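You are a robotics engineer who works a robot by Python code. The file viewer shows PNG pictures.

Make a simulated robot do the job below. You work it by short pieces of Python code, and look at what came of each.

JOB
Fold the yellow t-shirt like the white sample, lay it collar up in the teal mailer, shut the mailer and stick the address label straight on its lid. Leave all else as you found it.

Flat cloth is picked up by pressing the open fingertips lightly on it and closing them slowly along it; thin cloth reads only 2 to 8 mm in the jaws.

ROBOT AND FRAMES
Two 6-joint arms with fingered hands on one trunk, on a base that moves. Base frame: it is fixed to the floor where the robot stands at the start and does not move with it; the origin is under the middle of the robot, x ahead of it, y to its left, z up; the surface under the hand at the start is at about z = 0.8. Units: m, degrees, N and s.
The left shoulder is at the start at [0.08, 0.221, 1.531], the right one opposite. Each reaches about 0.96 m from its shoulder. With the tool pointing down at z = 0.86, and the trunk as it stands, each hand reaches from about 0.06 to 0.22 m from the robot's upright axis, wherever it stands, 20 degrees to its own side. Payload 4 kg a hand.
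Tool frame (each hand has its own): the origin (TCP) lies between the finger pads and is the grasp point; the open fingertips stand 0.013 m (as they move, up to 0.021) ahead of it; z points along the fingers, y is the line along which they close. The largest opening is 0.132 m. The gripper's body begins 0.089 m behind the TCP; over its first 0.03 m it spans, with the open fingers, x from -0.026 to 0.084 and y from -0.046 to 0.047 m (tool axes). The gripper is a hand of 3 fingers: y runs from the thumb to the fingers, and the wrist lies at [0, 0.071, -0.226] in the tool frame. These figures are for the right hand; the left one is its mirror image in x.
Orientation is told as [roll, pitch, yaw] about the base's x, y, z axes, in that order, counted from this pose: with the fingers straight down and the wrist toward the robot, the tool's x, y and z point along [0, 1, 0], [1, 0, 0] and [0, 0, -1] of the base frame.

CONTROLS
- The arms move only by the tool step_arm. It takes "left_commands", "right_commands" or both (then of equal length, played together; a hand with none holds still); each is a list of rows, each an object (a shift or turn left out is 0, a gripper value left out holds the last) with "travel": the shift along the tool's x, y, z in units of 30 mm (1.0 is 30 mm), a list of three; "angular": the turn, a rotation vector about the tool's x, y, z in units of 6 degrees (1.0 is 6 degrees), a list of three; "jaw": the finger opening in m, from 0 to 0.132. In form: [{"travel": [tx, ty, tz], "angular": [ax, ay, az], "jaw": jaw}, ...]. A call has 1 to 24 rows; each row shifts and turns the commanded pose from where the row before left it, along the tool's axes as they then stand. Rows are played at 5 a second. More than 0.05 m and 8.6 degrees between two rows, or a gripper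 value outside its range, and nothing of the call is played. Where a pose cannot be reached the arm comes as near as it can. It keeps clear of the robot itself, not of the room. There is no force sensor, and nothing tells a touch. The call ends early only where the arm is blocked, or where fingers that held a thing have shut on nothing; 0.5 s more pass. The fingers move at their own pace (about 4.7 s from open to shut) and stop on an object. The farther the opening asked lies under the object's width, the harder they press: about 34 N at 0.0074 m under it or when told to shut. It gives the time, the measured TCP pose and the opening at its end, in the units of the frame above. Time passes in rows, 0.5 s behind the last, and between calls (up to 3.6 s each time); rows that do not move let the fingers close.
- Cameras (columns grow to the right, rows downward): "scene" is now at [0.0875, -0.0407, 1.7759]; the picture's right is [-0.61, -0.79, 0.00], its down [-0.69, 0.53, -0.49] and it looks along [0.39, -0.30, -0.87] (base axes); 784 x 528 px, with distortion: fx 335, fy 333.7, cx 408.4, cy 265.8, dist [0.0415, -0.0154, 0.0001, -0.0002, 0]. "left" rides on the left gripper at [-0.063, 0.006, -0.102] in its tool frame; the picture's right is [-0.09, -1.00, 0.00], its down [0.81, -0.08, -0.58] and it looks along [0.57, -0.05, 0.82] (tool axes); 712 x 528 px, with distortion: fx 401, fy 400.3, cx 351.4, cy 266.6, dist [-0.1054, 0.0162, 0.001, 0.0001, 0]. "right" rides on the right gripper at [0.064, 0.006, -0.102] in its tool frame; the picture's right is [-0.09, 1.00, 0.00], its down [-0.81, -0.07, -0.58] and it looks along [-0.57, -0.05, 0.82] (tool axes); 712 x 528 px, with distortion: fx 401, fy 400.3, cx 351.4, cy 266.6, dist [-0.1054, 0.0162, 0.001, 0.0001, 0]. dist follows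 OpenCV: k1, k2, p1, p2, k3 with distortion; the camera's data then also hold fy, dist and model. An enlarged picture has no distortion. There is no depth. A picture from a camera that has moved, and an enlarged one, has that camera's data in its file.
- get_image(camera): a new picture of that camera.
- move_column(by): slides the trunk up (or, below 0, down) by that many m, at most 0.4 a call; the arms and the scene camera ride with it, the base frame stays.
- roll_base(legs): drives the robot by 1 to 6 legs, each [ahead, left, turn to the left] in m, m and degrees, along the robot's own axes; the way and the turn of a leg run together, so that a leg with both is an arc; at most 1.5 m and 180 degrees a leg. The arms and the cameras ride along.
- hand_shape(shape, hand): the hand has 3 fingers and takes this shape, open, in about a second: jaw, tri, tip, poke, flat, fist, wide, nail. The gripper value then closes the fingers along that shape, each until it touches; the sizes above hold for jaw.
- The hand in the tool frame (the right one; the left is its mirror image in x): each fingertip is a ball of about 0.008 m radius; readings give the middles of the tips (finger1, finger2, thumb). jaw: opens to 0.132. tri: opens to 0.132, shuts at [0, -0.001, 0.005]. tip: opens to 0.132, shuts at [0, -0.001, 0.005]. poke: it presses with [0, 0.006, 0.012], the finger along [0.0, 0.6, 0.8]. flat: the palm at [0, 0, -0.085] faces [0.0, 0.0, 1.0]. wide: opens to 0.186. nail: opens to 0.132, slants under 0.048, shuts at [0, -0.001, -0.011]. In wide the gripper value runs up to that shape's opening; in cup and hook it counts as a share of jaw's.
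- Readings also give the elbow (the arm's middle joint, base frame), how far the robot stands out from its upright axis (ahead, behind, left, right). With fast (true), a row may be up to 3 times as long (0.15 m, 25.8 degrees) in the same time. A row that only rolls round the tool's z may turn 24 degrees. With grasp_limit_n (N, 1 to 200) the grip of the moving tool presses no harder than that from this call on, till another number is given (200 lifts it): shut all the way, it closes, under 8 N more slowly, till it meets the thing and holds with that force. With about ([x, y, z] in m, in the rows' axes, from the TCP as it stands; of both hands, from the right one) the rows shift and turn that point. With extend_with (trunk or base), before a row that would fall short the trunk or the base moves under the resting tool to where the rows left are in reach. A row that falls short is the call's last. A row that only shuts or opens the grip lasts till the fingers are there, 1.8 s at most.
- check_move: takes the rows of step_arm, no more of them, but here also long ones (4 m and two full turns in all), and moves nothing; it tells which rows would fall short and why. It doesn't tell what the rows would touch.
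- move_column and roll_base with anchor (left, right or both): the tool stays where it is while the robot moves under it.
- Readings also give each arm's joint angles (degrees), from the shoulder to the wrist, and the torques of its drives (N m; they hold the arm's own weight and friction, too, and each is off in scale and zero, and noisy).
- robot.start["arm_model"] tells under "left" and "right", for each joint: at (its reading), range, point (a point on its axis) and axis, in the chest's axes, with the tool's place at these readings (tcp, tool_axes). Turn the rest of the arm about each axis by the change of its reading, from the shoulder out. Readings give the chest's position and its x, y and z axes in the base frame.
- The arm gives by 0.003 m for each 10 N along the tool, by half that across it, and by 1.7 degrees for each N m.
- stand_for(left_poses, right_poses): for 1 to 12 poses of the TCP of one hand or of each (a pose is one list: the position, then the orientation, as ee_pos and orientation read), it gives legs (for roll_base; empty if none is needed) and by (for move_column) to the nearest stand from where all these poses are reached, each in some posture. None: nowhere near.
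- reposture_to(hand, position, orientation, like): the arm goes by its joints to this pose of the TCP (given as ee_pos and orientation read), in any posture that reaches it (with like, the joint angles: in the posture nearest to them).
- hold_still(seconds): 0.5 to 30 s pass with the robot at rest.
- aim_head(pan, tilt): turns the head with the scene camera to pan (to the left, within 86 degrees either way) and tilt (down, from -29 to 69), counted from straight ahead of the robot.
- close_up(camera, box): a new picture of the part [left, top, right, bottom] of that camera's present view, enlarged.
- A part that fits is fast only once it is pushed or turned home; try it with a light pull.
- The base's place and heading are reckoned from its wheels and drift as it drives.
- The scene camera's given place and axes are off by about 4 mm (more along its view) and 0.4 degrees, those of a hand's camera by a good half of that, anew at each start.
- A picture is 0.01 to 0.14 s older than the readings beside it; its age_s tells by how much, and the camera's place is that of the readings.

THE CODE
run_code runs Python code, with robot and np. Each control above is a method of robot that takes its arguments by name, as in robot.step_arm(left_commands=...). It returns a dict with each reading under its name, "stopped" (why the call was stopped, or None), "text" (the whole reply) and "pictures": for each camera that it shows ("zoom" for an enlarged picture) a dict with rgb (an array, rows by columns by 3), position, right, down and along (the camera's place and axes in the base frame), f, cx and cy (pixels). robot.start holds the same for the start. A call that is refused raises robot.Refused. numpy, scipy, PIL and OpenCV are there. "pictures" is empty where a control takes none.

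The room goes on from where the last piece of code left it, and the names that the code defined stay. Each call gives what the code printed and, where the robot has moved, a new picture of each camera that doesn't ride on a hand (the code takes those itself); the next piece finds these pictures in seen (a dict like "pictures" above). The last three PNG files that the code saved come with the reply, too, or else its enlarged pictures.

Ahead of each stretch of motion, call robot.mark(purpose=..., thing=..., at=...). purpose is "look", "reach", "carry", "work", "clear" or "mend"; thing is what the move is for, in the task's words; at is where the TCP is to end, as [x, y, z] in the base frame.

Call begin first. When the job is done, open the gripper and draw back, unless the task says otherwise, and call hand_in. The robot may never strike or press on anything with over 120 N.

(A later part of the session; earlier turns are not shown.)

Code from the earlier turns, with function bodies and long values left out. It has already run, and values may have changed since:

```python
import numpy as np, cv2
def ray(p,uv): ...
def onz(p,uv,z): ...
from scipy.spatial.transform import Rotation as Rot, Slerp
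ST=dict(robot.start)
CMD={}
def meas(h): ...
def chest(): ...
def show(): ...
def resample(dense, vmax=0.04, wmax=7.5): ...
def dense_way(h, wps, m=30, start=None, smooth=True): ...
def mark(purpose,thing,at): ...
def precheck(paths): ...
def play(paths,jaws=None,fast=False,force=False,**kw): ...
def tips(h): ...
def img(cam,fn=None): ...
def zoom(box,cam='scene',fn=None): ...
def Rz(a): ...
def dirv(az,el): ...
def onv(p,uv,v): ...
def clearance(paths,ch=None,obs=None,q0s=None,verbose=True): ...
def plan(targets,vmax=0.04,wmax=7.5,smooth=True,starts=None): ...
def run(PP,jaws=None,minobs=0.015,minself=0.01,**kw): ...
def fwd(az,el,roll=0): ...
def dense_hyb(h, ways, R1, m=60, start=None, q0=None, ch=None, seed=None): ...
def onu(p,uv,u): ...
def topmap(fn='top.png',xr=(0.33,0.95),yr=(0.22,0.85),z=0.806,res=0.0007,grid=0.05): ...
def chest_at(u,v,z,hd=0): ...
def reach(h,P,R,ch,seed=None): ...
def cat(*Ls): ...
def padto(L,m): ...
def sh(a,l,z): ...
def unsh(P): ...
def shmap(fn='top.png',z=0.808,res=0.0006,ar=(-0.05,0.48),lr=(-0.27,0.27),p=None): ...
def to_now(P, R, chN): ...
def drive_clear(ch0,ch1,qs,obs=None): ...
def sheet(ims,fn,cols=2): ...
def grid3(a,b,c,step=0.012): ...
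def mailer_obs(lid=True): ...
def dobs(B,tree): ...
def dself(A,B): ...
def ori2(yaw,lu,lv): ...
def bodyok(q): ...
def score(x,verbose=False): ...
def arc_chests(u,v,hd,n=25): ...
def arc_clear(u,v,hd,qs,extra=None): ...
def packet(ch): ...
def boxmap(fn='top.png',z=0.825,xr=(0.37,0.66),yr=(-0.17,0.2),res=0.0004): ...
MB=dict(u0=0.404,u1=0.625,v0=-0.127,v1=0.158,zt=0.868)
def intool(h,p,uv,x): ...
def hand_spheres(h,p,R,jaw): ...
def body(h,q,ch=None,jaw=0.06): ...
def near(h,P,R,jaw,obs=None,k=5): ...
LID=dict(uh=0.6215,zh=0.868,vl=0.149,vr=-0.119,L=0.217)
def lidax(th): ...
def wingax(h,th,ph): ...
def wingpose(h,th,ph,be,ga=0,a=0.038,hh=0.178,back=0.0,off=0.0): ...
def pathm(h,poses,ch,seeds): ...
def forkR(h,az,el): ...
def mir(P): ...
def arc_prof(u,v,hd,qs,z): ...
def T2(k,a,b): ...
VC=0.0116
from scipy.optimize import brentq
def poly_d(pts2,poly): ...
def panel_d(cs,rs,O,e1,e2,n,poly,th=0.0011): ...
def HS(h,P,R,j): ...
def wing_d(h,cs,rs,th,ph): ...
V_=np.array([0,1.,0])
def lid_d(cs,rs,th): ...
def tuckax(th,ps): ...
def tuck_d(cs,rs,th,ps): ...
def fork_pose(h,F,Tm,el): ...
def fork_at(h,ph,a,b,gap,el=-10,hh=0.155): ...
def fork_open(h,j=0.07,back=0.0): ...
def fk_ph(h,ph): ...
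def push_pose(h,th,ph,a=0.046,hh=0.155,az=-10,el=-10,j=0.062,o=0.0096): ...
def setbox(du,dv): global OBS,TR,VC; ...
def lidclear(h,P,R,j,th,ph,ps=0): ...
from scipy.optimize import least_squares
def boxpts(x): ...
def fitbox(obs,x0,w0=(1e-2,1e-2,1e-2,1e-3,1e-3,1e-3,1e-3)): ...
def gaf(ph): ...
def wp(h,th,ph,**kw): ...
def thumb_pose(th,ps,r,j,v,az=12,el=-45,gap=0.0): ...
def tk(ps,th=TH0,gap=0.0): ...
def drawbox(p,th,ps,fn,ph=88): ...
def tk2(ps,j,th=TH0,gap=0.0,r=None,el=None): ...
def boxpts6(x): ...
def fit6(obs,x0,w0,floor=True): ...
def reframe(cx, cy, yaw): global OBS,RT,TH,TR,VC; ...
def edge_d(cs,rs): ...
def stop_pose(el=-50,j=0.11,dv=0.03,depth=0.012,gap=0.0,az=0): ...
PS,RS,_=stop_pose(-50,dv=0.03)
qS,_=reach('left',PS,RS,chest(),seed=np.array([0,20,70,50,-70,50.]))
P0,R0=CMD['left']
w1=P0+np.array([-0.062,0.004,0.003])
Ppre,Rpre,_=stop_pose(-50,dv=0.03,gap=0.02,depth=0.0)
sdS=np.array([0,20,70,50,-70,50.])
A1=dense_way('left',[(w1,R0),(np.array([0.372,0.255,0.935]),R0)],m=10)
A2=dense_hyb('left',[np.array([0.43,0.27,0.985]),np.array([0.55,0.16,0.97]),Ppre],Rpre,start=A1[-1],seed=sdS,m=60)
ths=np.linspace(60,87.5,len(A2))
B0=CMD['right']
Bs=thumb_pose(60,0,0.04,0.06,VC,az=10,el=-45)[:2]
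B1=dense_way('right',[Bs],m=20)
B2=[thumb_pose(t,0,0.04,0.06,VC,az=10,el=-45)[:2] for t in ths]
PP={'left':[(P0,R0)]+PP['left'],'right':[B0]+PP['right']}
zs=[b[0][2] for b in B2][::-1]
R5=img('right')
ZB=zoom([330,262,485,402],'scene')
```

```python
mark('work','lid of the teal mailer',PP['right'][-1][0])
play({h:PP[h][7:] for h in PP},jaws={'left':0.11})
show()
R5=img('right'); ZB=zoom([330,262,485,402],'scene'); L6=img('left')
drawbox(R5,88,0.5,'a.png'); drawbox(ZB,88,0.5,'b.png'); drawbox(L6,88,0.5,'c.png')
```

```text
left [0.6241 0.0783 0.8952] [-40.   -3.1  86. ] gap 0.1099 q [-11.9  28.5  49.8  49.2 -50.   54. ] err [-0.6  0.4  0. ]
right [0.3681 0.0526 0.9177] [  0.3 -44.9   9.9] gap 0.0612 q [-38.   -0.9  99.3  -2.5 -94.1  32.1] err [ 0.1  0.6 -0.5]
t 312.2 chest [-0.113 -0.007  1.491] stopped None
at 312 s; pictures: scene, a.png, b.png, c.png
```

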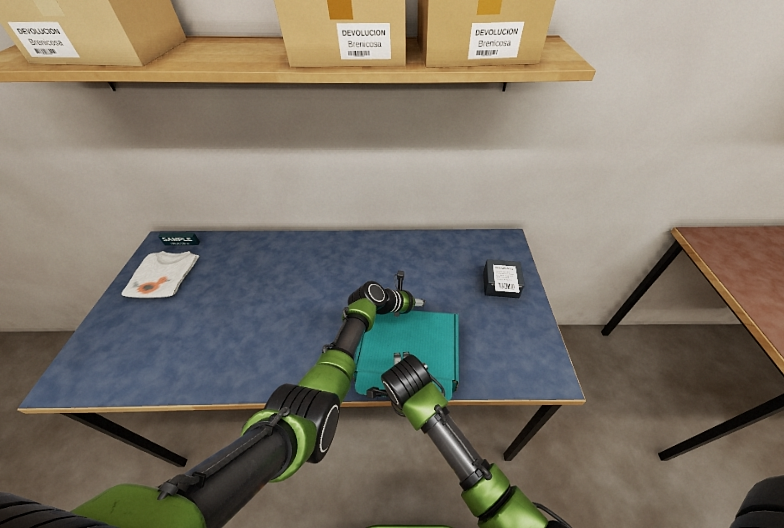

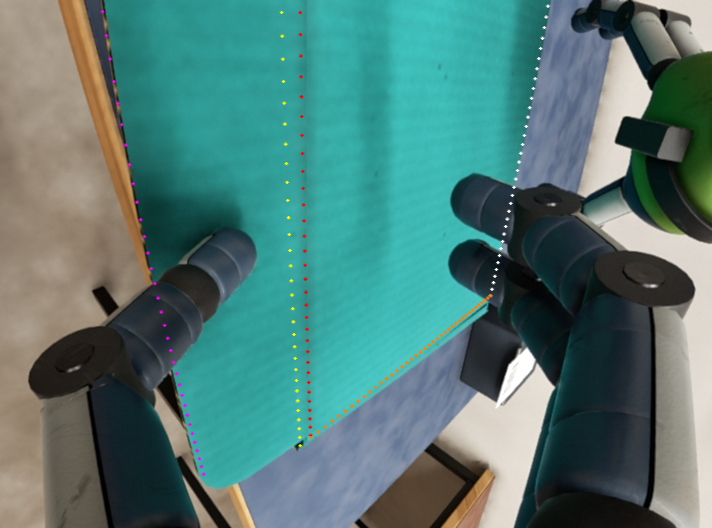

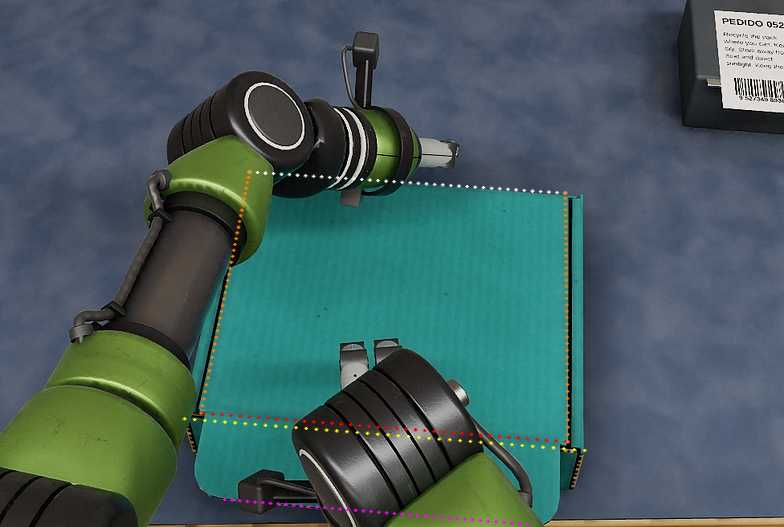

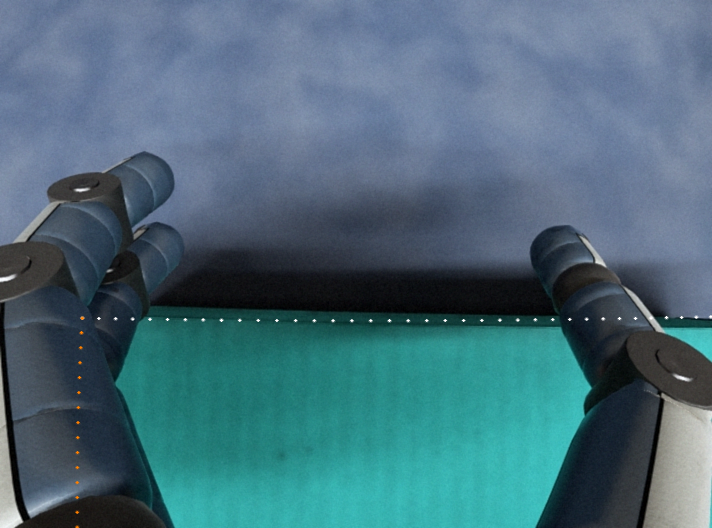

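```python
ZL=zoom([140,250,600,380],'left','ZL.png')
for q in [(160,307),(350,310),(550,313),(700,316),(550,323),(700,327)]: print(q,np.round(onz(L6,q,0.869),4))
for q in [(308,20),(308,150),(310,300),(311,430)]: print('crease',q,np.round(onz(R5,q,0.877),4))
ZR=zoom([230,380,370,490],'right','ZR.png')
ZC=zoom([420,345,475,400],'scene','ZC.png')
```

```text
(160, 307) [0.6041 0.1489 0.869 ]
(350, 310) [0.6035 0.0789 0.869 ]
(550, 313) [0.602  0.0047 0.869 ]
(700, 316) [ 0.6    -0.0589  0.869 ]
(550, 323) [0.5983 0.0048 0.869 ]
(700, 327) [ 0.5957 -0.0587  0.869 ]
crease (308, 20) [0.3861 0.1156 0.877 ]
crease (308, 150) [0.3855 0.0724 0.877 ]
crease (310, 300) [0.3851 0.0071 0.877 ]
crease (311, 430) [ 0.3834 -0.0764  0.877 ]
at 312 s; pictures: ZL.png, ZR.png, ZC.png
```

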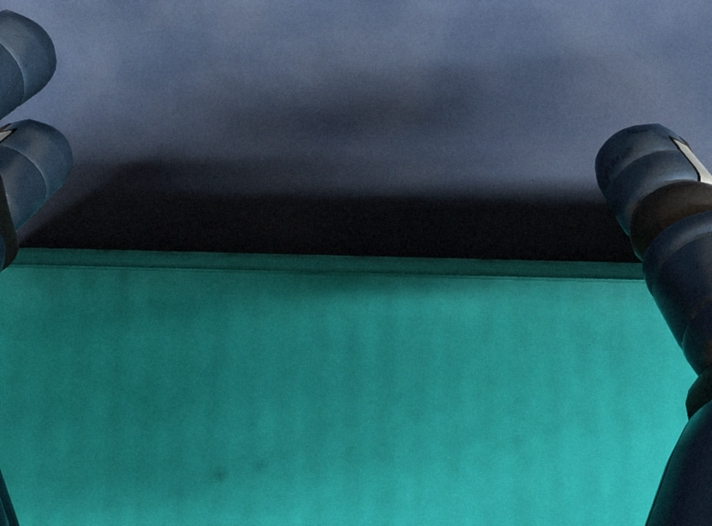

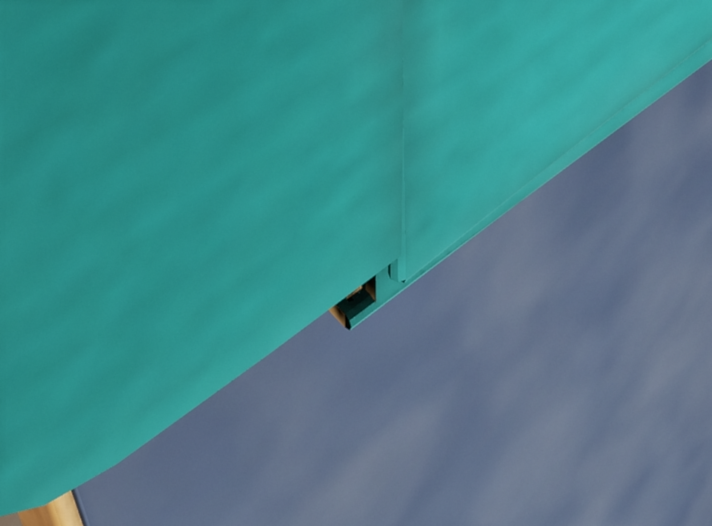

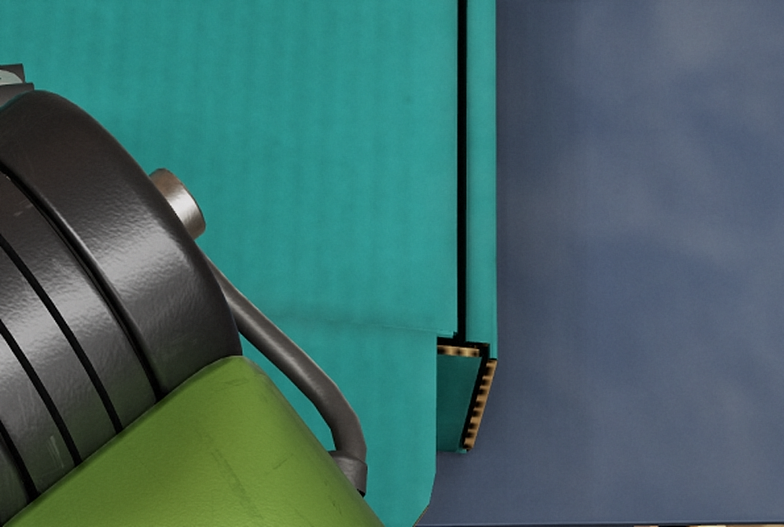

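```python
reframe(0.4914,0.047,-0.9)
LID['L']=0.2145
def tuckax(th,ps):
    eh,en=lidax(th); O=np.array([LID['uh'],VC,LID['zh']])+LID['L']*eh; f=np.radians(ps)
    return O,np.cos(f)*eh+np.sin(f)*en,-np.cos(f)*en+np.sin(f)*eh
LID['zh']=0.8685
def th_rim(chi):
    E=np.array([MB['u0']+0.0005,VC,0.868])
    def f(th):
        O,d,n=tuckax(th,chi+90-th); return (O-E)@n-0.0011
    return brentq(f,78,92) if chi<76 else 80
for chi in(0,15,30,45,55,62,68,72,75):
    th=th_rim(chi); O,d,n=tuckax(th,chi+90-th); P,R,o=thumb_pose(th,chi+90-th,0.049,0.08,VC,az=10,el=-45); cs,rs=HS('right',P,R,0.08)
    print(chi,round(th,1),np.round(O,4),np.round(P,4),'o %.4f'%o,'fing-lid %.4f'%lid_d(cs[:27],rs[:27],th).min(),'zmin %.3f'%(cs[:,2]-rs).min())
PS,RS,x=stop_pose(-50,dv=0.03,gap=-0.0005); print(PS,x,tips('right'))
mark('reach','back edge of the teal mailer',PS)
run(plan({'left':[(PS,RS)]},vmax=0.008),minobs=-0.006)
show()
L6=img('left','L6.png'); R5=img('right','R5.png'); ZR=zoom([530,0,712,260],'right','ZR.png')
```

```text
TH -30.4 {'u0': np.float64(0.38000113328783236), 'u1': np.float64(0.6012011332878323), 'v0': np.float64(-0.08978722254633328), 'v1': np.float64(0.1992127774536667), 'zt': 0.868}
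0 89.8 [0.3844 0.0547 0.8691] [0.366  0.0601 0.9152] o 0.0093 fing-lid 0.0672 zmin 0.869
15 89.5 [0.3844 0.0547 0.8702] [0.3653 0.0601 0.9033] o 0.0093 fing-lid 0.0543 zmin 0.857
30 89.2 [0.3844 0.0547 0.8715] [0.368  0.0601 0.8919] o 0.0093 fing-lid 0.0417 zmin 0.846
45 88.7 [0.3845 0.0547 0.8735] [0.3739 0.0601 0.8822] o 0.0093 fing-lid 0.0304 zmin 0.836
55 88.1 [0.3845 0.0547 0.8757] [0.3794 0.0601 0.8776] o 0.0093 fing-lid 0.0240 zmin 0.832
62 87.4 [0.3846 0.0547 0.8781] [0.384  0.0601 0.876 ] o 0.0093 fing-lid 0.0205 zmin 0.830
68 86.5 [0.3848 0.0547 0.8816] [0.3885 0.0601 0.8764] o 0.0093 fing-lid 0.0182 zmin 0.831
72 85.4 [0.3851 0.0547 0.8857] [0.3917 0.0601 0.8787] o 0.0093 fing-lid 0.0174 zmin 0.833
75 83.9 [0.3856 0.0547 0.8914] [0.3946 0.0601 0.8832] o 0.0093 fing-lid 0.0175 zmin 0.837
[0.6154488  0.08471278 0.87250376] [4.96334336 0.01361117] [[0.37520156 0.09778041 0.91784475]
 [0.35832863 0.0946525  0.93449108]
 [0.37433447 0.01827597 0.91556839]]
left n 4 margin 41.0 ikerr 0.0000 qend [-12.  30.  43.  53. -47.  48.] maxdq 1.5
clear obs 0.002 @3  self 0.029 @3
left [0.6154 0.0856 0.8722] [-39.9  -3.1  86.4] gap 0.1099 q [-12.1  29.   44.9  52.3 -47.4  49.3] err [-0.   0.9 -0.3]
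right [0.367  0.0584 0.9175] [  0.3 -44.9  10.8] gap 0.0606 q [-38.   -0.9  99.3  -2.5 -94.1  32.2] err [-0.2  0.5 -0.7]
t 313.6 chest [-0.113 -0.009  1.491] stopped None
at 314 s; pictures: scene, L6.png, R5.png, ZR.png
```

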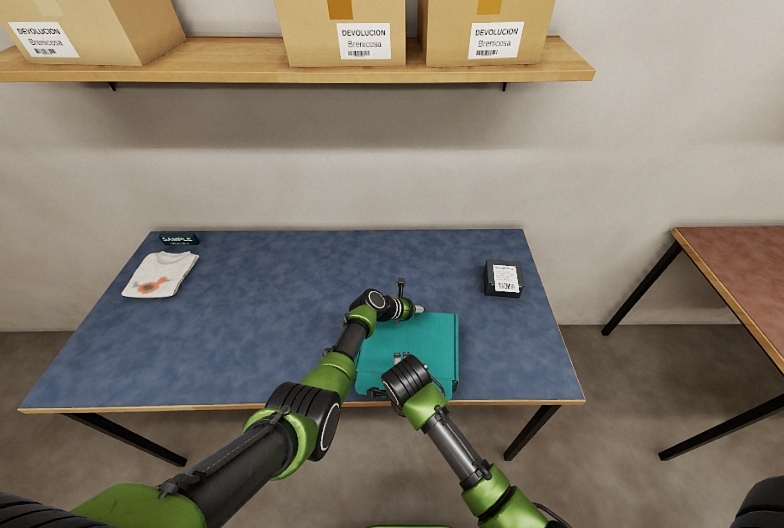

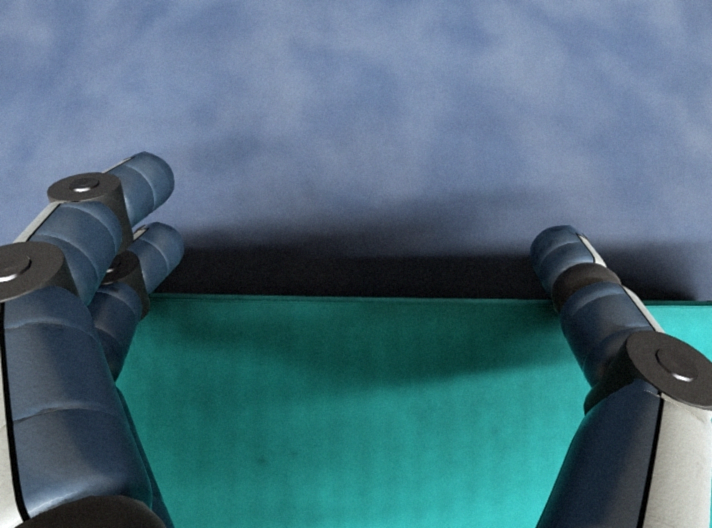

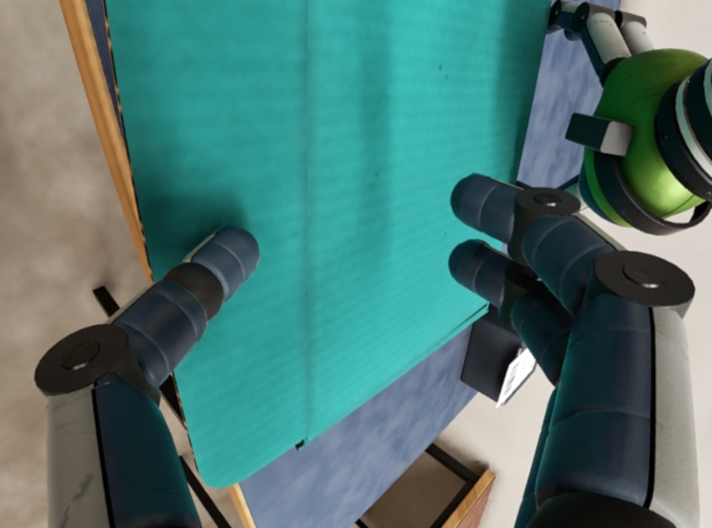

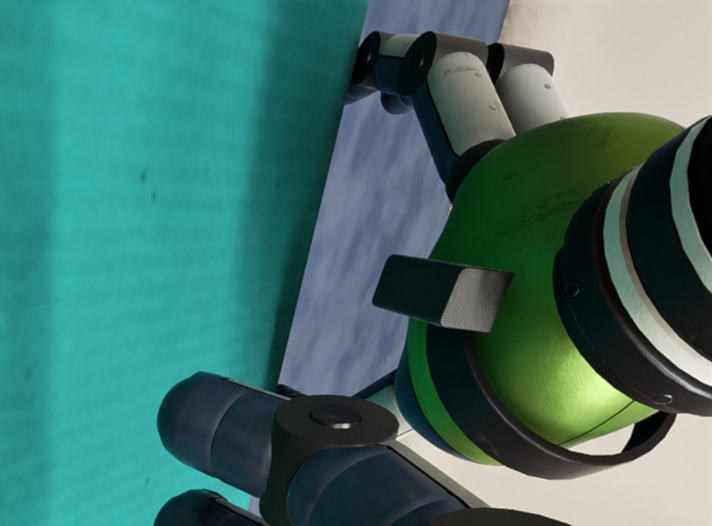

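```python
R0=np.array([[0,1,0],[1,0,0],[0,0,-1.]])
for h in CMD: print(h,np.degrees(Rot.from_matrix(meas(h)[1].T@CMD[h][1]).magnitude()))
print(tips('right'))
def rimpose(chi,r,j):
    th=th_rim(chi); return thumb_pose(th,chi+90-th,r,j,VC,az=10,el=-45)[:2]
sq=[(-4,0.045,0.065),(0,0.046,0.070),(5,0.047,0.075),(11,0.048,0.08),(18,0.048,0.08),(25,0.048,0.08),(32,0.048,0.08),(39,0.048,0.08),(45,0.048,0.08)]
path=[rimpose(*s) for s in sq]
print([np.round(p[0],3) for p in path])
mark('work','front flap of the teal mailer',path[-1][0])
run({'right':path},jaws={'right':[s[2] for s in sq]},minobs=0.0)
show()
R5=img('right'); ZB=zoom([330,272,485,412],'scene'); L6=img('left','L6.png')
th=th_rim(45); drawbox(R5,th,135-th,'a.png'); drawbox(ZB,th,135-th,'b.png')
```

```text
left 0.22386678760236897
right 0.26002036669321615
[[0.39513505 0.07555302 0.94054091]
 [0.4000484  0.05215913 0.94094663]
 [0.3436686  0.0541272  0.88678304]]
[array([0.366, 0.059, 0.913]), array([0.366, 0.06 , 0.912]), array([0.366, 0.06 , 0.91 ]), array([0.366, 0.06 , 0.907]), array([0.367, 0.06 , 0.901]), array([0.368, 0.06 , 0.896]), array([0.369, 0.06 , 0.891]), array([0.372, 0.06 , 0.886]), array([0.375, 0.06 , 0.883])]
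right n 9 margin 21.8 ikerr 0.0000 qend [-37.   1.  92.  -3. -88.  33.] maxdq 1.1
clear obs 0.022 @8  self 0.025 @3
left [0.615  0.0857 0.872 ] [-39.9  -3.   86.4] gap 0.1064 q [-12.1  29.2  44.4  52.5 -47.3  49.1] err [-0.5  1.  -0.5]
right [0.3724 0.0617 0.8841] [  0.3 -44.3   9.7] gap 0.0826 q [-37.8   0.6  92.2  -2.3 -89.   33.2] err [-2.2  1.6  1.2]
t 316.0 chest [-0.114 -0.009  1.491] stopped None
at 316 s; pictures: scene, L6.png, a.png, b.png
```

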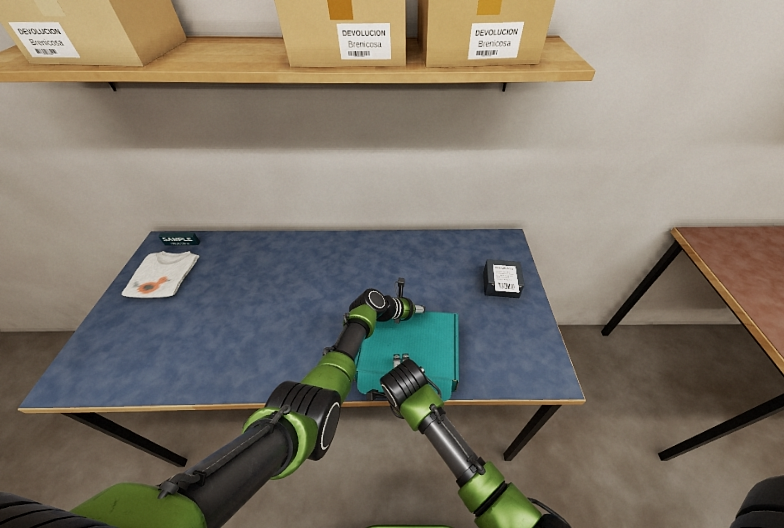

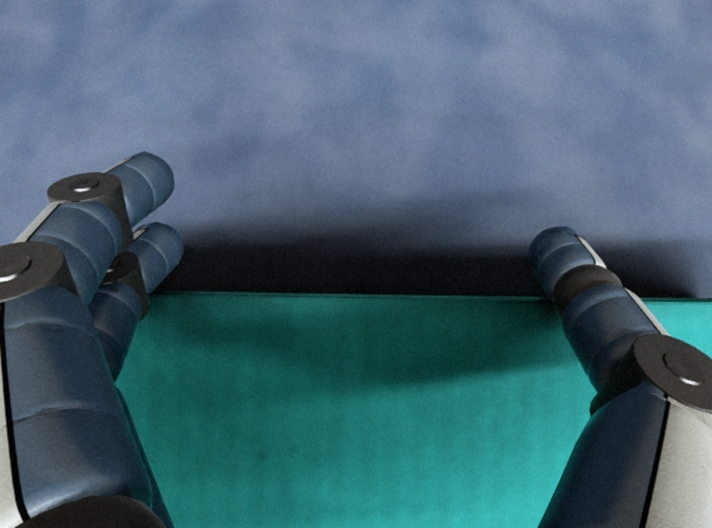

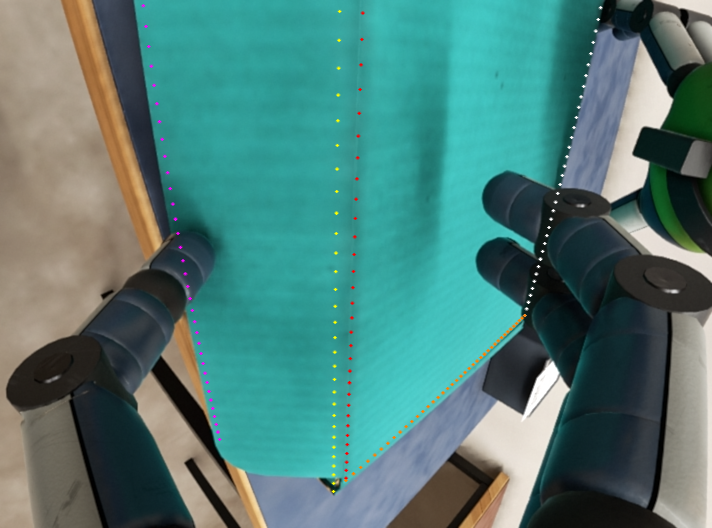

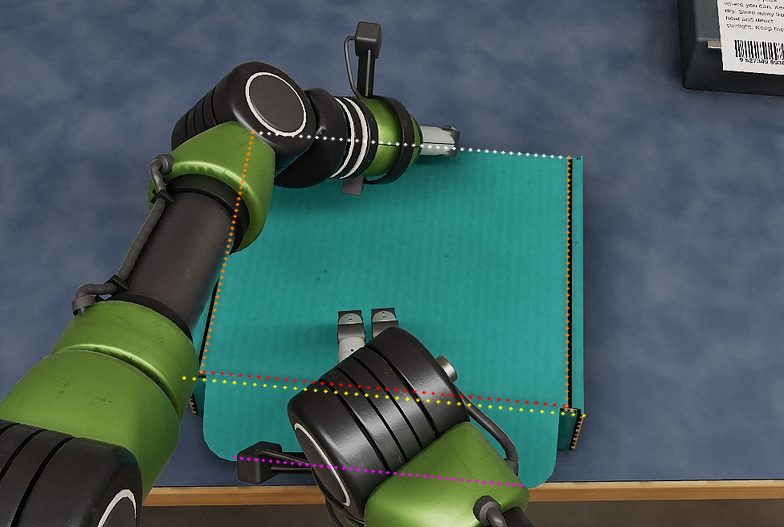

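```python
print(ST['right_joint torques'],ST['left_joint torques']); print(tips('right'), ST['right_fingertips'])
O,d,n=tuckax(th,135-th); print((tips('right')[2]-O)@d,(tips('right')[2]-O)@n)
ZR=zoom([150,330,400,515],'right','ZR.png'); ZC=zoom([425,362,470,405],'scene','ZC.png')
```

```text
[1.61, 7.68, 0.86, 1.83, -0.63, 1.05, 0.24] [-0.05, 18.79, 0.29, 7.06, 0.3, 0.01, -0.03]
[[0.40756596 0.07972837 0.91416131]
 [0.41137956 0.05623538 0.91379275]
 [0.33619947 0.05513995 0.84473455]] [[0.0118, 0.048, 0.0049], [-0.012, 0.0476, 0.0049], [-0.0004, -0.0538, 0.0025]]
0.05447548834052152 0.013774847350709689
at 316 s; pictures: ZR.png, ZC.png
```

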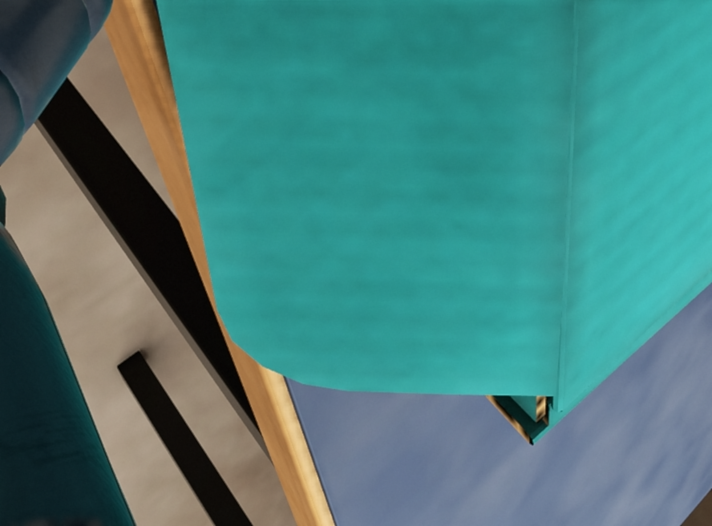

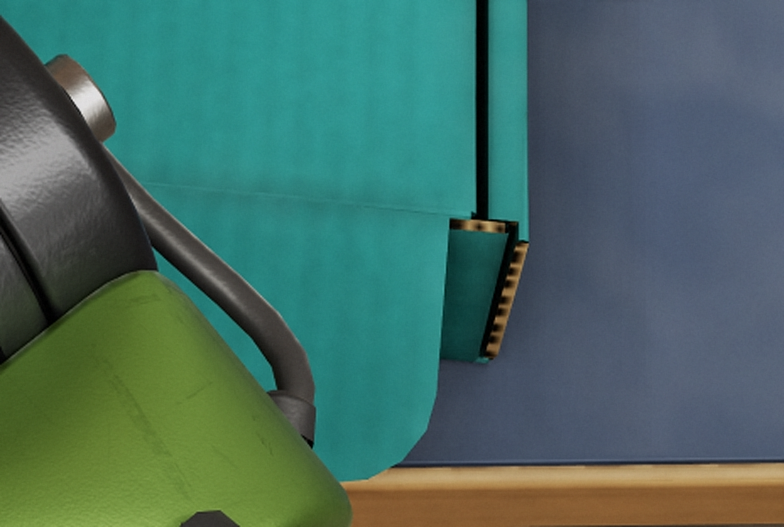

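```python
sq=[(50,0.046,0.08),(56,0.045,0.08),(62,0.045,0.08),(67,0.045,0.08),(71,0.045,0.08),(73,0.045,0.08)]
path=[rimpose(*s) for s in sq]
mark('work','front flap of the teal mailer',path[-1][0])
run({'right':path},minobs=0.0,grasp_limit_n=22)
show(); print(ST['right_joint torques'], ST['right_fingertips'])
th=th_rim(72); O,d,n=tuckax(th,162-th); print((tips('right')[2]-O)@d,(tips('right')[2]-O)@n)
R5=img('right'); ZB=zoom([330,272,485,412],'scene'); ZC=zoom([425,362,470,405],'scene','ZC.png')
drawbox(R5,th,162-th,'a.png'); drawbox(ZB,th,162-th,'b.png')
```

```text
right n 6 margin 27.2 ikerr 0.0000 qend [-36.   3.  89.  -3. -88.  31.] maxdq 0.8
clear obs 0.011 @5  self 0.028 @0
left [0.6181 0.0861 0.874 ] [-40.2  -3.   86.7] gap 0.109 q [-12.1  29.5  44.3  52.6 -46.9  49. ] err [2.7 1.4 1.5]
right [0.3889 0.0605 0.8824] [  0.3 -43.8   9.7] gap 0.0806 q [-36.    2.6  89.8  -1.9 -89.   31.4] err [-4.9  0.4 -1.2]
t 318.1 chest [-0.113 -0.009  1.491] stopped None
[2.85, 14.36, 0.89, 4.61, -1.72, 2.43, 0.1] [[0.0118, 0.048, 0.0049], [-0.012, 0.0476, 0.0049], [0.0006, -0.0504, 0.0032]]
0.047744278617195976 0.015958709058376423
at 318 s; pictures: scene, ZC.png, a.png, b.png
```

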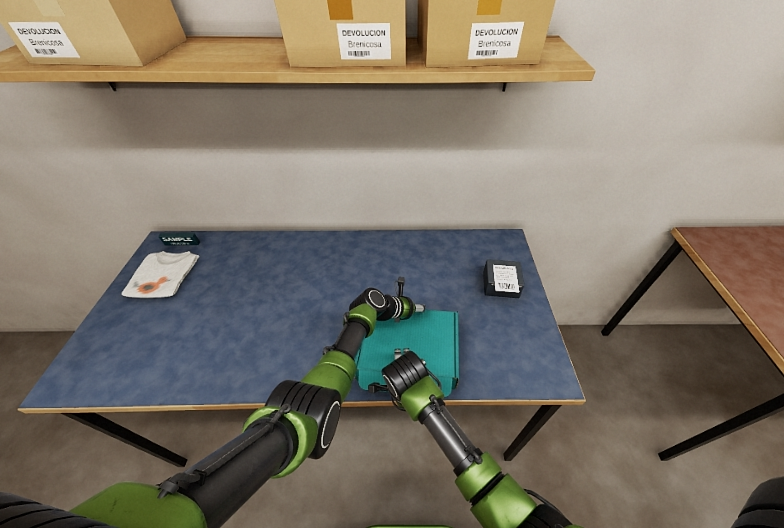

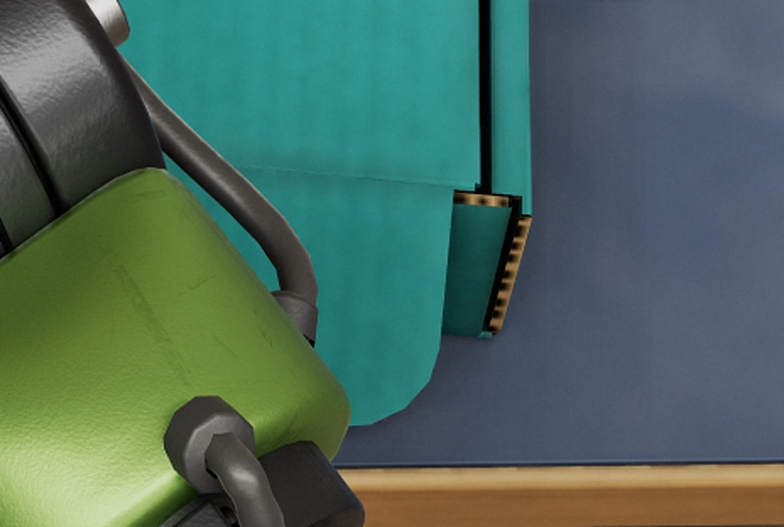

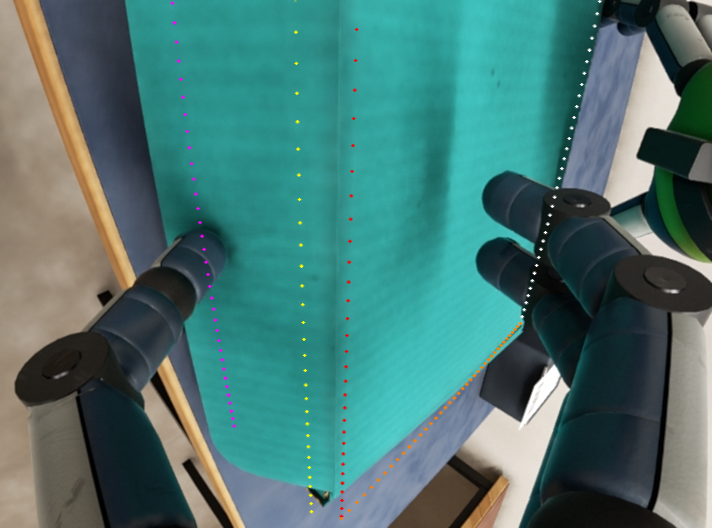

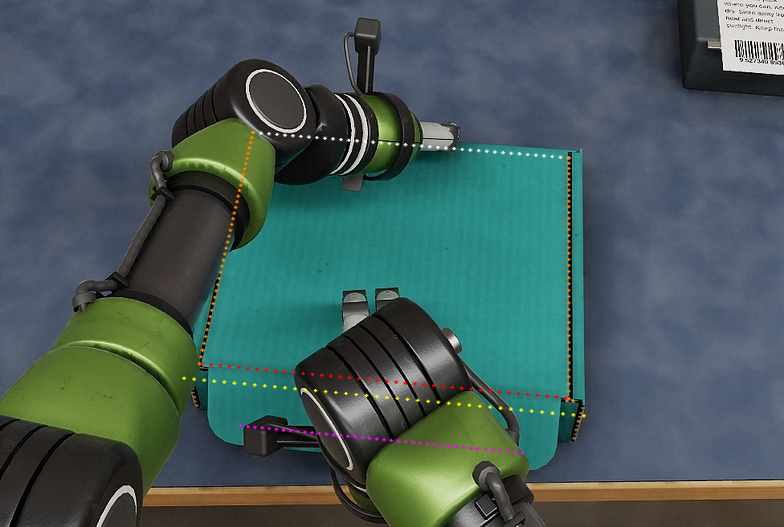

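```python
Pb,Rb_=CMD['right']; print(tips('right')[2])
path=[(Pb+np.array(d),Rb_) for d in [(0,0,0.003),(0.001,0,0.007),(0.002,0,0.012),(0.003,0,0.017),(0.0035,0,0.02)]]
mark('work','front flap of the teal mailer',path[-1][0])
run({'right':path},minobs=0.0)
show(); print(ST['right_joint torques'], ST['right_fingertips'],tips('right')[2])
R5=img('right'); ZB=zoom([330,272,485,412],'scene'); ZC=zoom([425,355,470,400],'scene','ZC.png')
drawbox(R5,83,76,'a.png'); drawbox(ZB,83,76,'b.png')
```

```text
[0.35515919 0.05539113 0.84520865]
right n 5 margin 24.0 ikerr 0.0000 qend [-35.   3.  92.  -3. -91.  30.] maxdq 0.8
clear obs 0.006 @4  self 0.029 @3
left [0.6181 0.0861 0.8742] [-40.2  -3.   86.7] gap 0.1108 q [-12.1  29.3  44.5  52.5 -47.   49.2] err [2.7 1.4 1.7]
right [0.3952 0.0612 0.903 ] [  0.3 -44.4   9.7] gap 0.0766 q [-35.6   2.9  92.7  -2.2 -91.6  31. ] err [-2.1  1.1 -0.6]
t 319.8 chest [-0.113 -0.009  1.491] stopped None
[1.21, 11.44, 1.27, 3.97, -0.89, 1.32, 0.21] [[0.0118, 0.048, 0.0049], [-0.012, 0.0476, 0.0049], [-0.0001, -0.0461, 0.0043]] [0.36568337 0.05606236 0.86767296]
at 320 s; pictures: scene, ZC.png, a.png, b.png
```

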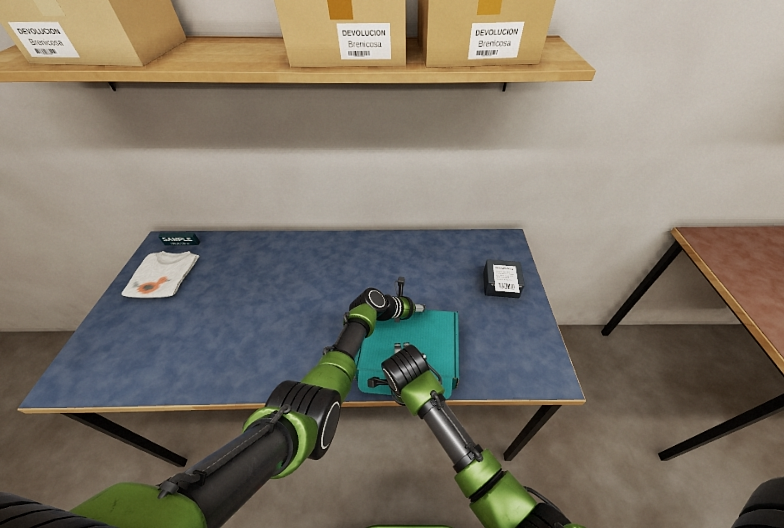

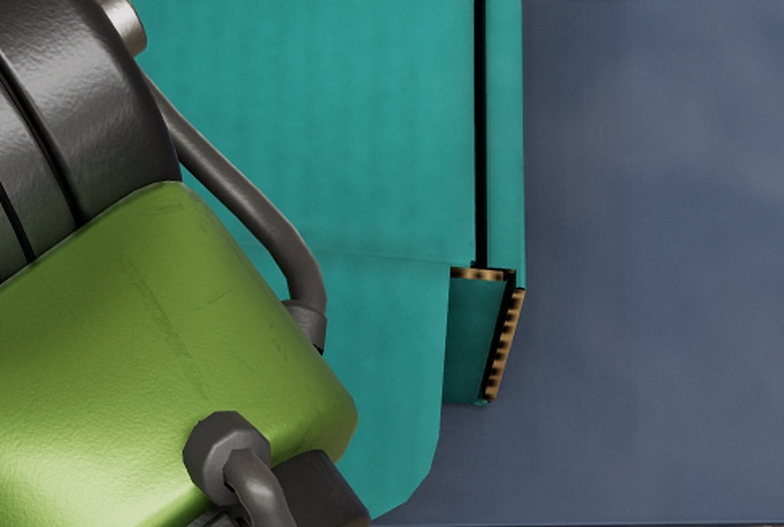

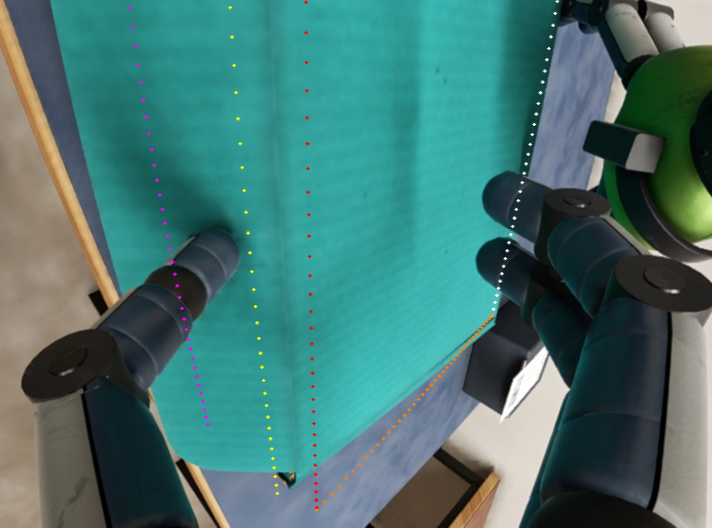

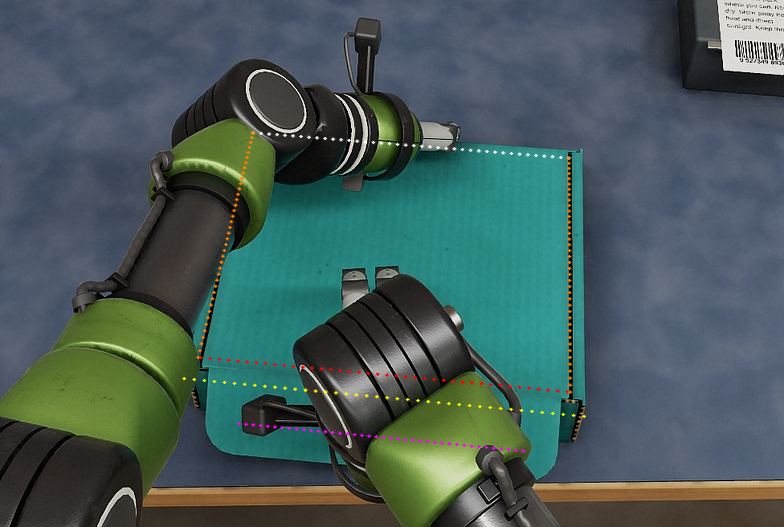

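```python
Pb,Rb_=CMD['right']
path=[(Pb+np.array(d),Rb_) for d in [(-0.003,0,0.003),(-0.009,0,0.008),(-0.017,0,0.014),(-0.026,0,0.020),(-0.033,0,0.024),(-0.036,0,0.026)]]
mark('mend','front flap of the teal mailer',path[-1][0])
run({'right':path},minobs=0.0)
show(); print(ST['right_joint torques'], ST['right_fingertips'],tips('right')[2])
R5=img('right','R5.png'); ZC=zoom([415,345,485,405],'scene','ZC.png'); L6=img('left','L6.png')
```

```text
right n 6 margin 18.9 ikerr 0.0000 qend [-39.  -1. 101.  -3. -96.  34.] maxdq 2.1
clear obs 0.009 @0  self 0.026 @3
left [0.6161 0.0853 0.8732] [-39.9  -2.9  86.5] gap 0.1096 q [-12.1  29.1  44.9  52.4 -47.4  49.3] err [0.7 0.6 0.7]
right [0.3619 0.0604 0.9289] [  0.2 -45.1   9.8] gap 0.0795 q [-39.1  -1.1 101.4  -2.8 -95.9  34.1] err [ 0.6  0.3 -0.7]
t 321.6 chest [-0.113 -0.009  1.491] stopped None
[-0.02, 9.09, 1.05, 4.16, -0.14, 0.48, 0.21] [[0.0118, 0.048, 0.0049], [-0.012, 0.0476, 0.0049], [-0.0002, -0.0486, 0.0035]] [0.33054453 0.0548264  0.89200366]
at 322 s; pictures: scene, R5.png, ZC.png, L6.png
```

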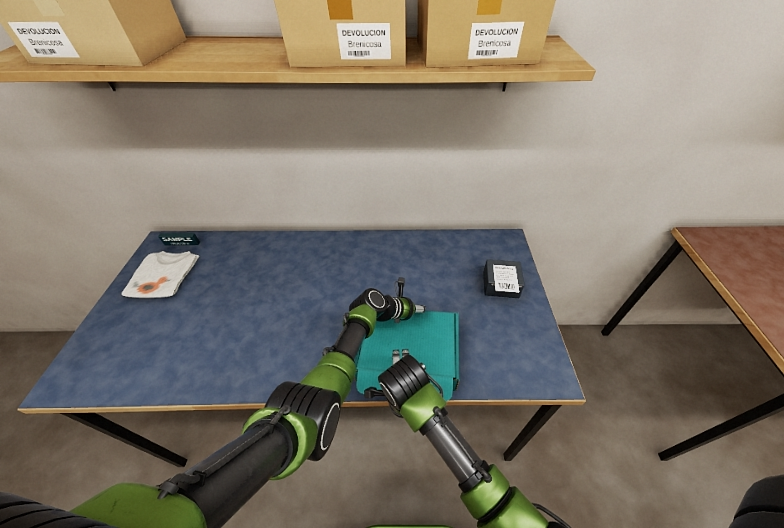

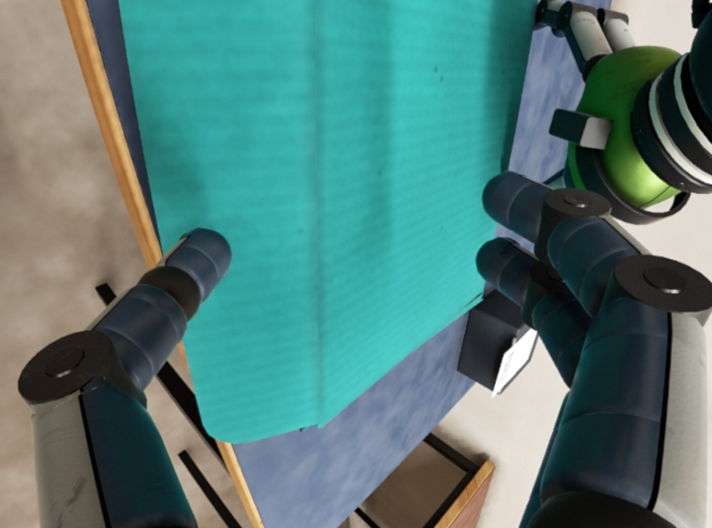

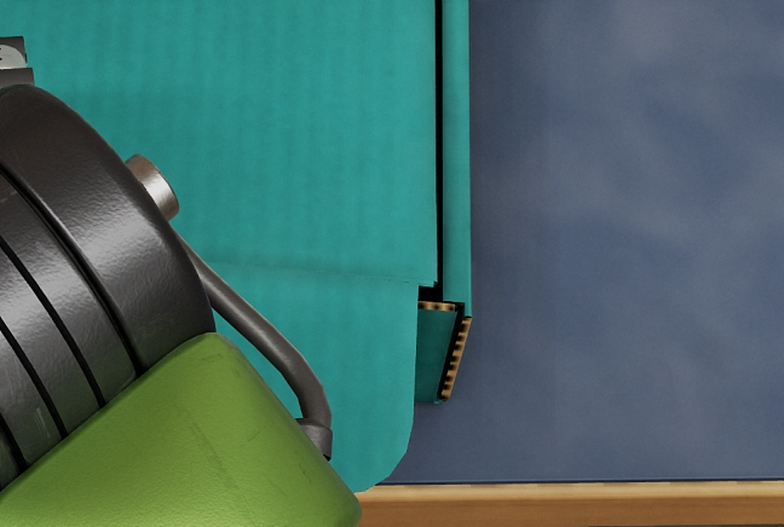

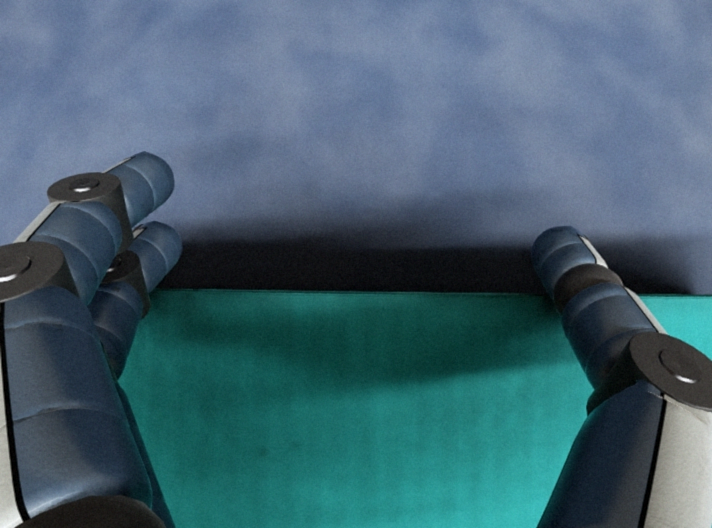

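```python
def line_res(p,uv,O):
    # distance (mm) between pixel ray and the line through O along v
    d=ray(p,uv)[0]; n=np.cross(d,V_); n/=np.linalg.norm(n); return (O-p['position'])@n*1000
def fit_lid(crease,tip,pts=(),x0=(0.003,86,25),back=(),wdu=0.3):
    def geo(x):
        O,d,n=tuckax(x[1],x[2]); O=O+[x[0],0,0]; return O,d,n
    def res(x):
        O,d,n=geo(x); eh,en=lidax(x[1]); r=[line_res(p,q,O+0.001*(n-en)/2) for p,q in crease]+[line_res(p,q,O+0.061*d) for p,q in tip]
        r+=[line_res(p,q,np.array([MB['u1']+x[0],0,0.869])) for p,q in back]
        for p,k,q in pts:
            X={'Rlid':O-0.1313*V_-0.001*en,'Llid':O+0.1313*V_-0.001*en,'Rfront':np.array([MB['u0']+x[0],MB['v0'],0.868]),'Lfront':np.array([MB['u0']+x[0],MB['v1'],0.868])}[k]
            r.append(line_res(p,q,X))
        return np.r_[r,(x[0]-x0[0])*1000*wdu]
    s=least_squares(res,x0,x_scale=[1e-3,1,1]); O,d,n=geo(s.x)
    print('du %.4f th %.1f ps %.1f'%tuple(s.x),'crease',np.round(O[[0,2]],4),'tip',np.round((O+0.061*d)[[0,2]],4),np.round(s.fun,1)); return s.x
xl=fit_lid([(R5,(320,60)),(R5,(320,200)),(R5,(322,400))],[(R5,(122,20)),(R5,(148,170)),(R5,(195,380))],[(ZC,'Rlid',(435,286)),(ZC,'Rfront',(470,318))],back=[(L6,(250,290)),(L6,(450,292))])
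ZR=zoom([110,170,270,290],'right','ZR.png')
```

```text
du 0.0014 th 85.5 ps 17.0 crease [0.3865 0.8854] tip [0.3269 0.8722] [-0.3 -0.3 -0.4  0.8  0.4 -0.9  0.9  0.9  1.4 -2.6 -0.5]
at 322 s; pictures: ZR.png
```

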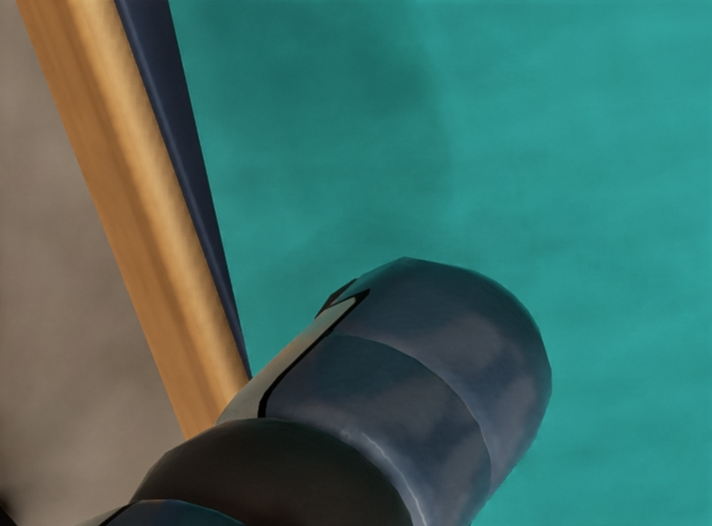

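```python
ZA=zoom([350,365,400,405],'scene','ZA.png'); ZC2=zoom([425,370,475,410],'scene','ZC.png')
```

```text
at 322 s; pictures: ZA.png, ZC.png
```

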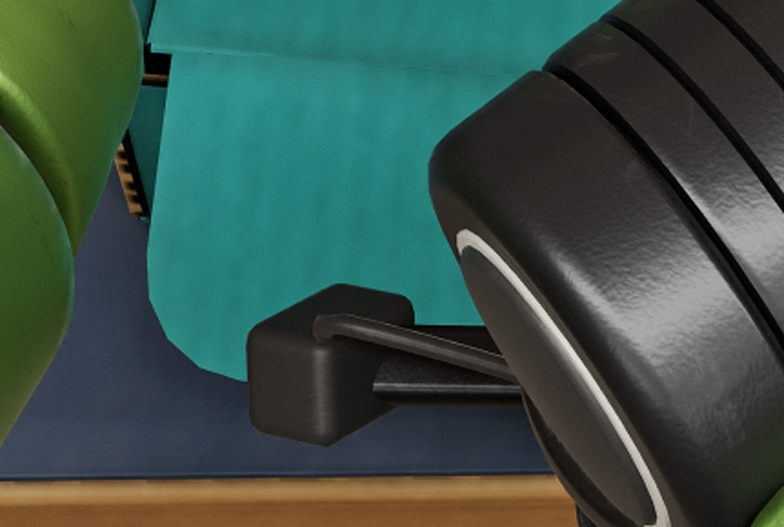

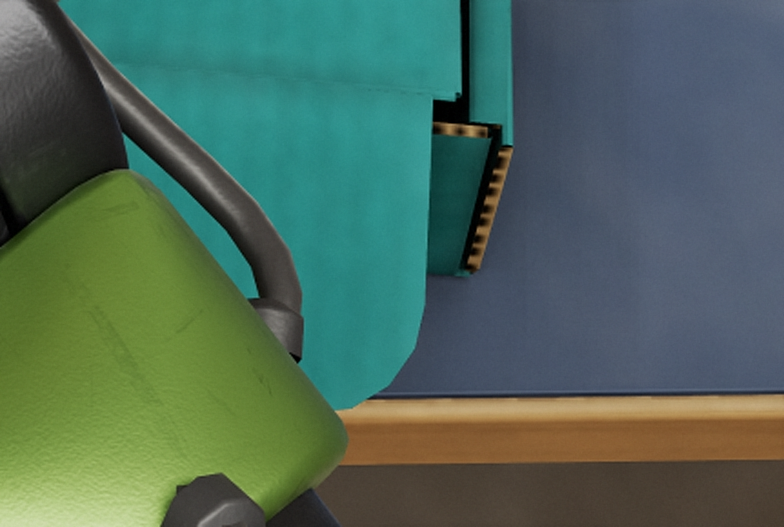

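```python
ZR=zoom([180,350,360,480],'right','ZR.png')
ZRc=zoom([440,270,520,330],'right','ZRc.png')
```

```text
at 322 s; pictures: ZR.png, ZRc.png
```

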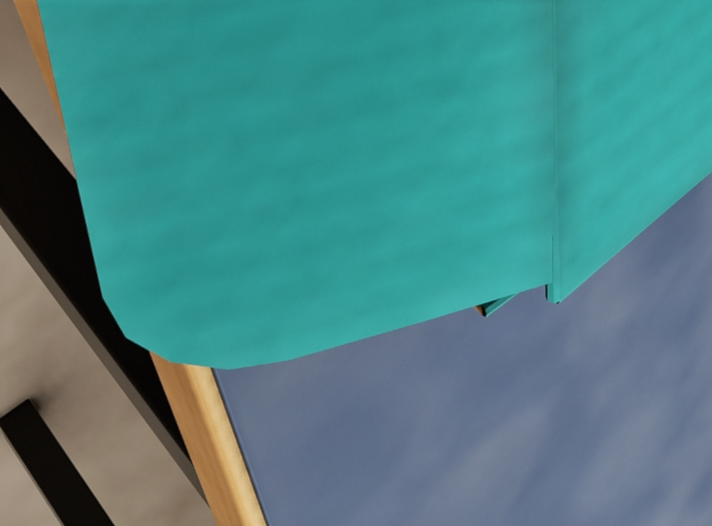

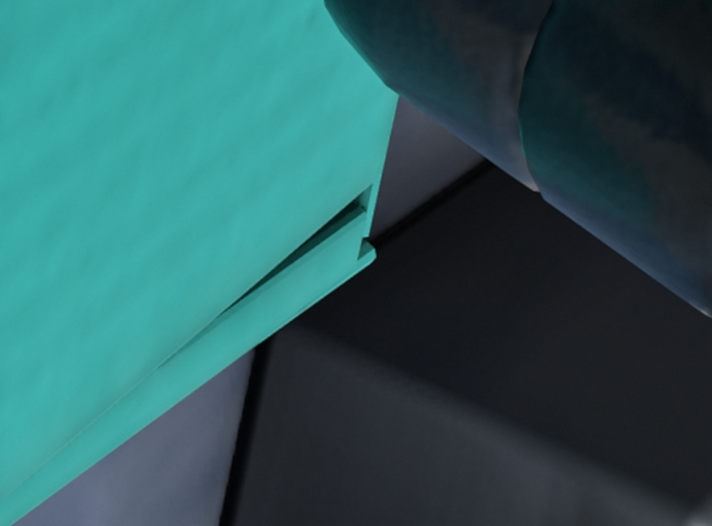

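```python
Xf=onz(ZR,(484,316),0.868); Xb=onz(ZRc,(375,257),0.868); print('front corner',Xf,'back corner',Xb)
v0=Xf[1]
a=onv(ZR,(545,285),v0+0.1445-0.128); b=onv(ZR,(290,360),v0+0.1445-0.128); c=onv(ZR,(558,302),v0+0.1445-0.1325)
print(a,b,c,'chi',np.degrees(np.arctan2(a[2]-b[2],a[0]-b[0])))
dd=(b-a)/np.linalg.norm(b-a)
# tip: intersection of tip-edge ray with the flap plane
nn=np.cross(dd,V_)
for q in [(40,0),(72,160),(103,297)]:
    r_=ray(ZR,q)[0]; t=((a-ZR['position'])@nn)/(r_@nn); print(ZR['position']+t*r_)
for q in [(122,20),(148,170)]:
    r_=ray(R5,q)[0]; t=((a-R5['position'])@nn)/(r_@nn); print(R5['position']+t*r_)
```

```text
front corner [ 0.38521965 -0.09500451  0.868     ] back corner [ 0.61042205 -0.09474337  0.868     ]
[ 0.38749346 -0.07850451  0.88090302] [ 0.35211092 -0.07850451  0.8656456 ] [ 0.3893068  -0.08300451  0.8818008 ] chi 23.326343087558406
[ 0.33161726 -0.00579731  0.85680847]
[ 0.33136235 -0.03122864  0.85669855]
[ 0.3315069  -0.05606618  0.85676088]
[0.33099544 0.12308445 0.85654033]
[0.33142449 0.07488169 0.85672534]
at 322 s; pictures: none, as the robot has not moved
```

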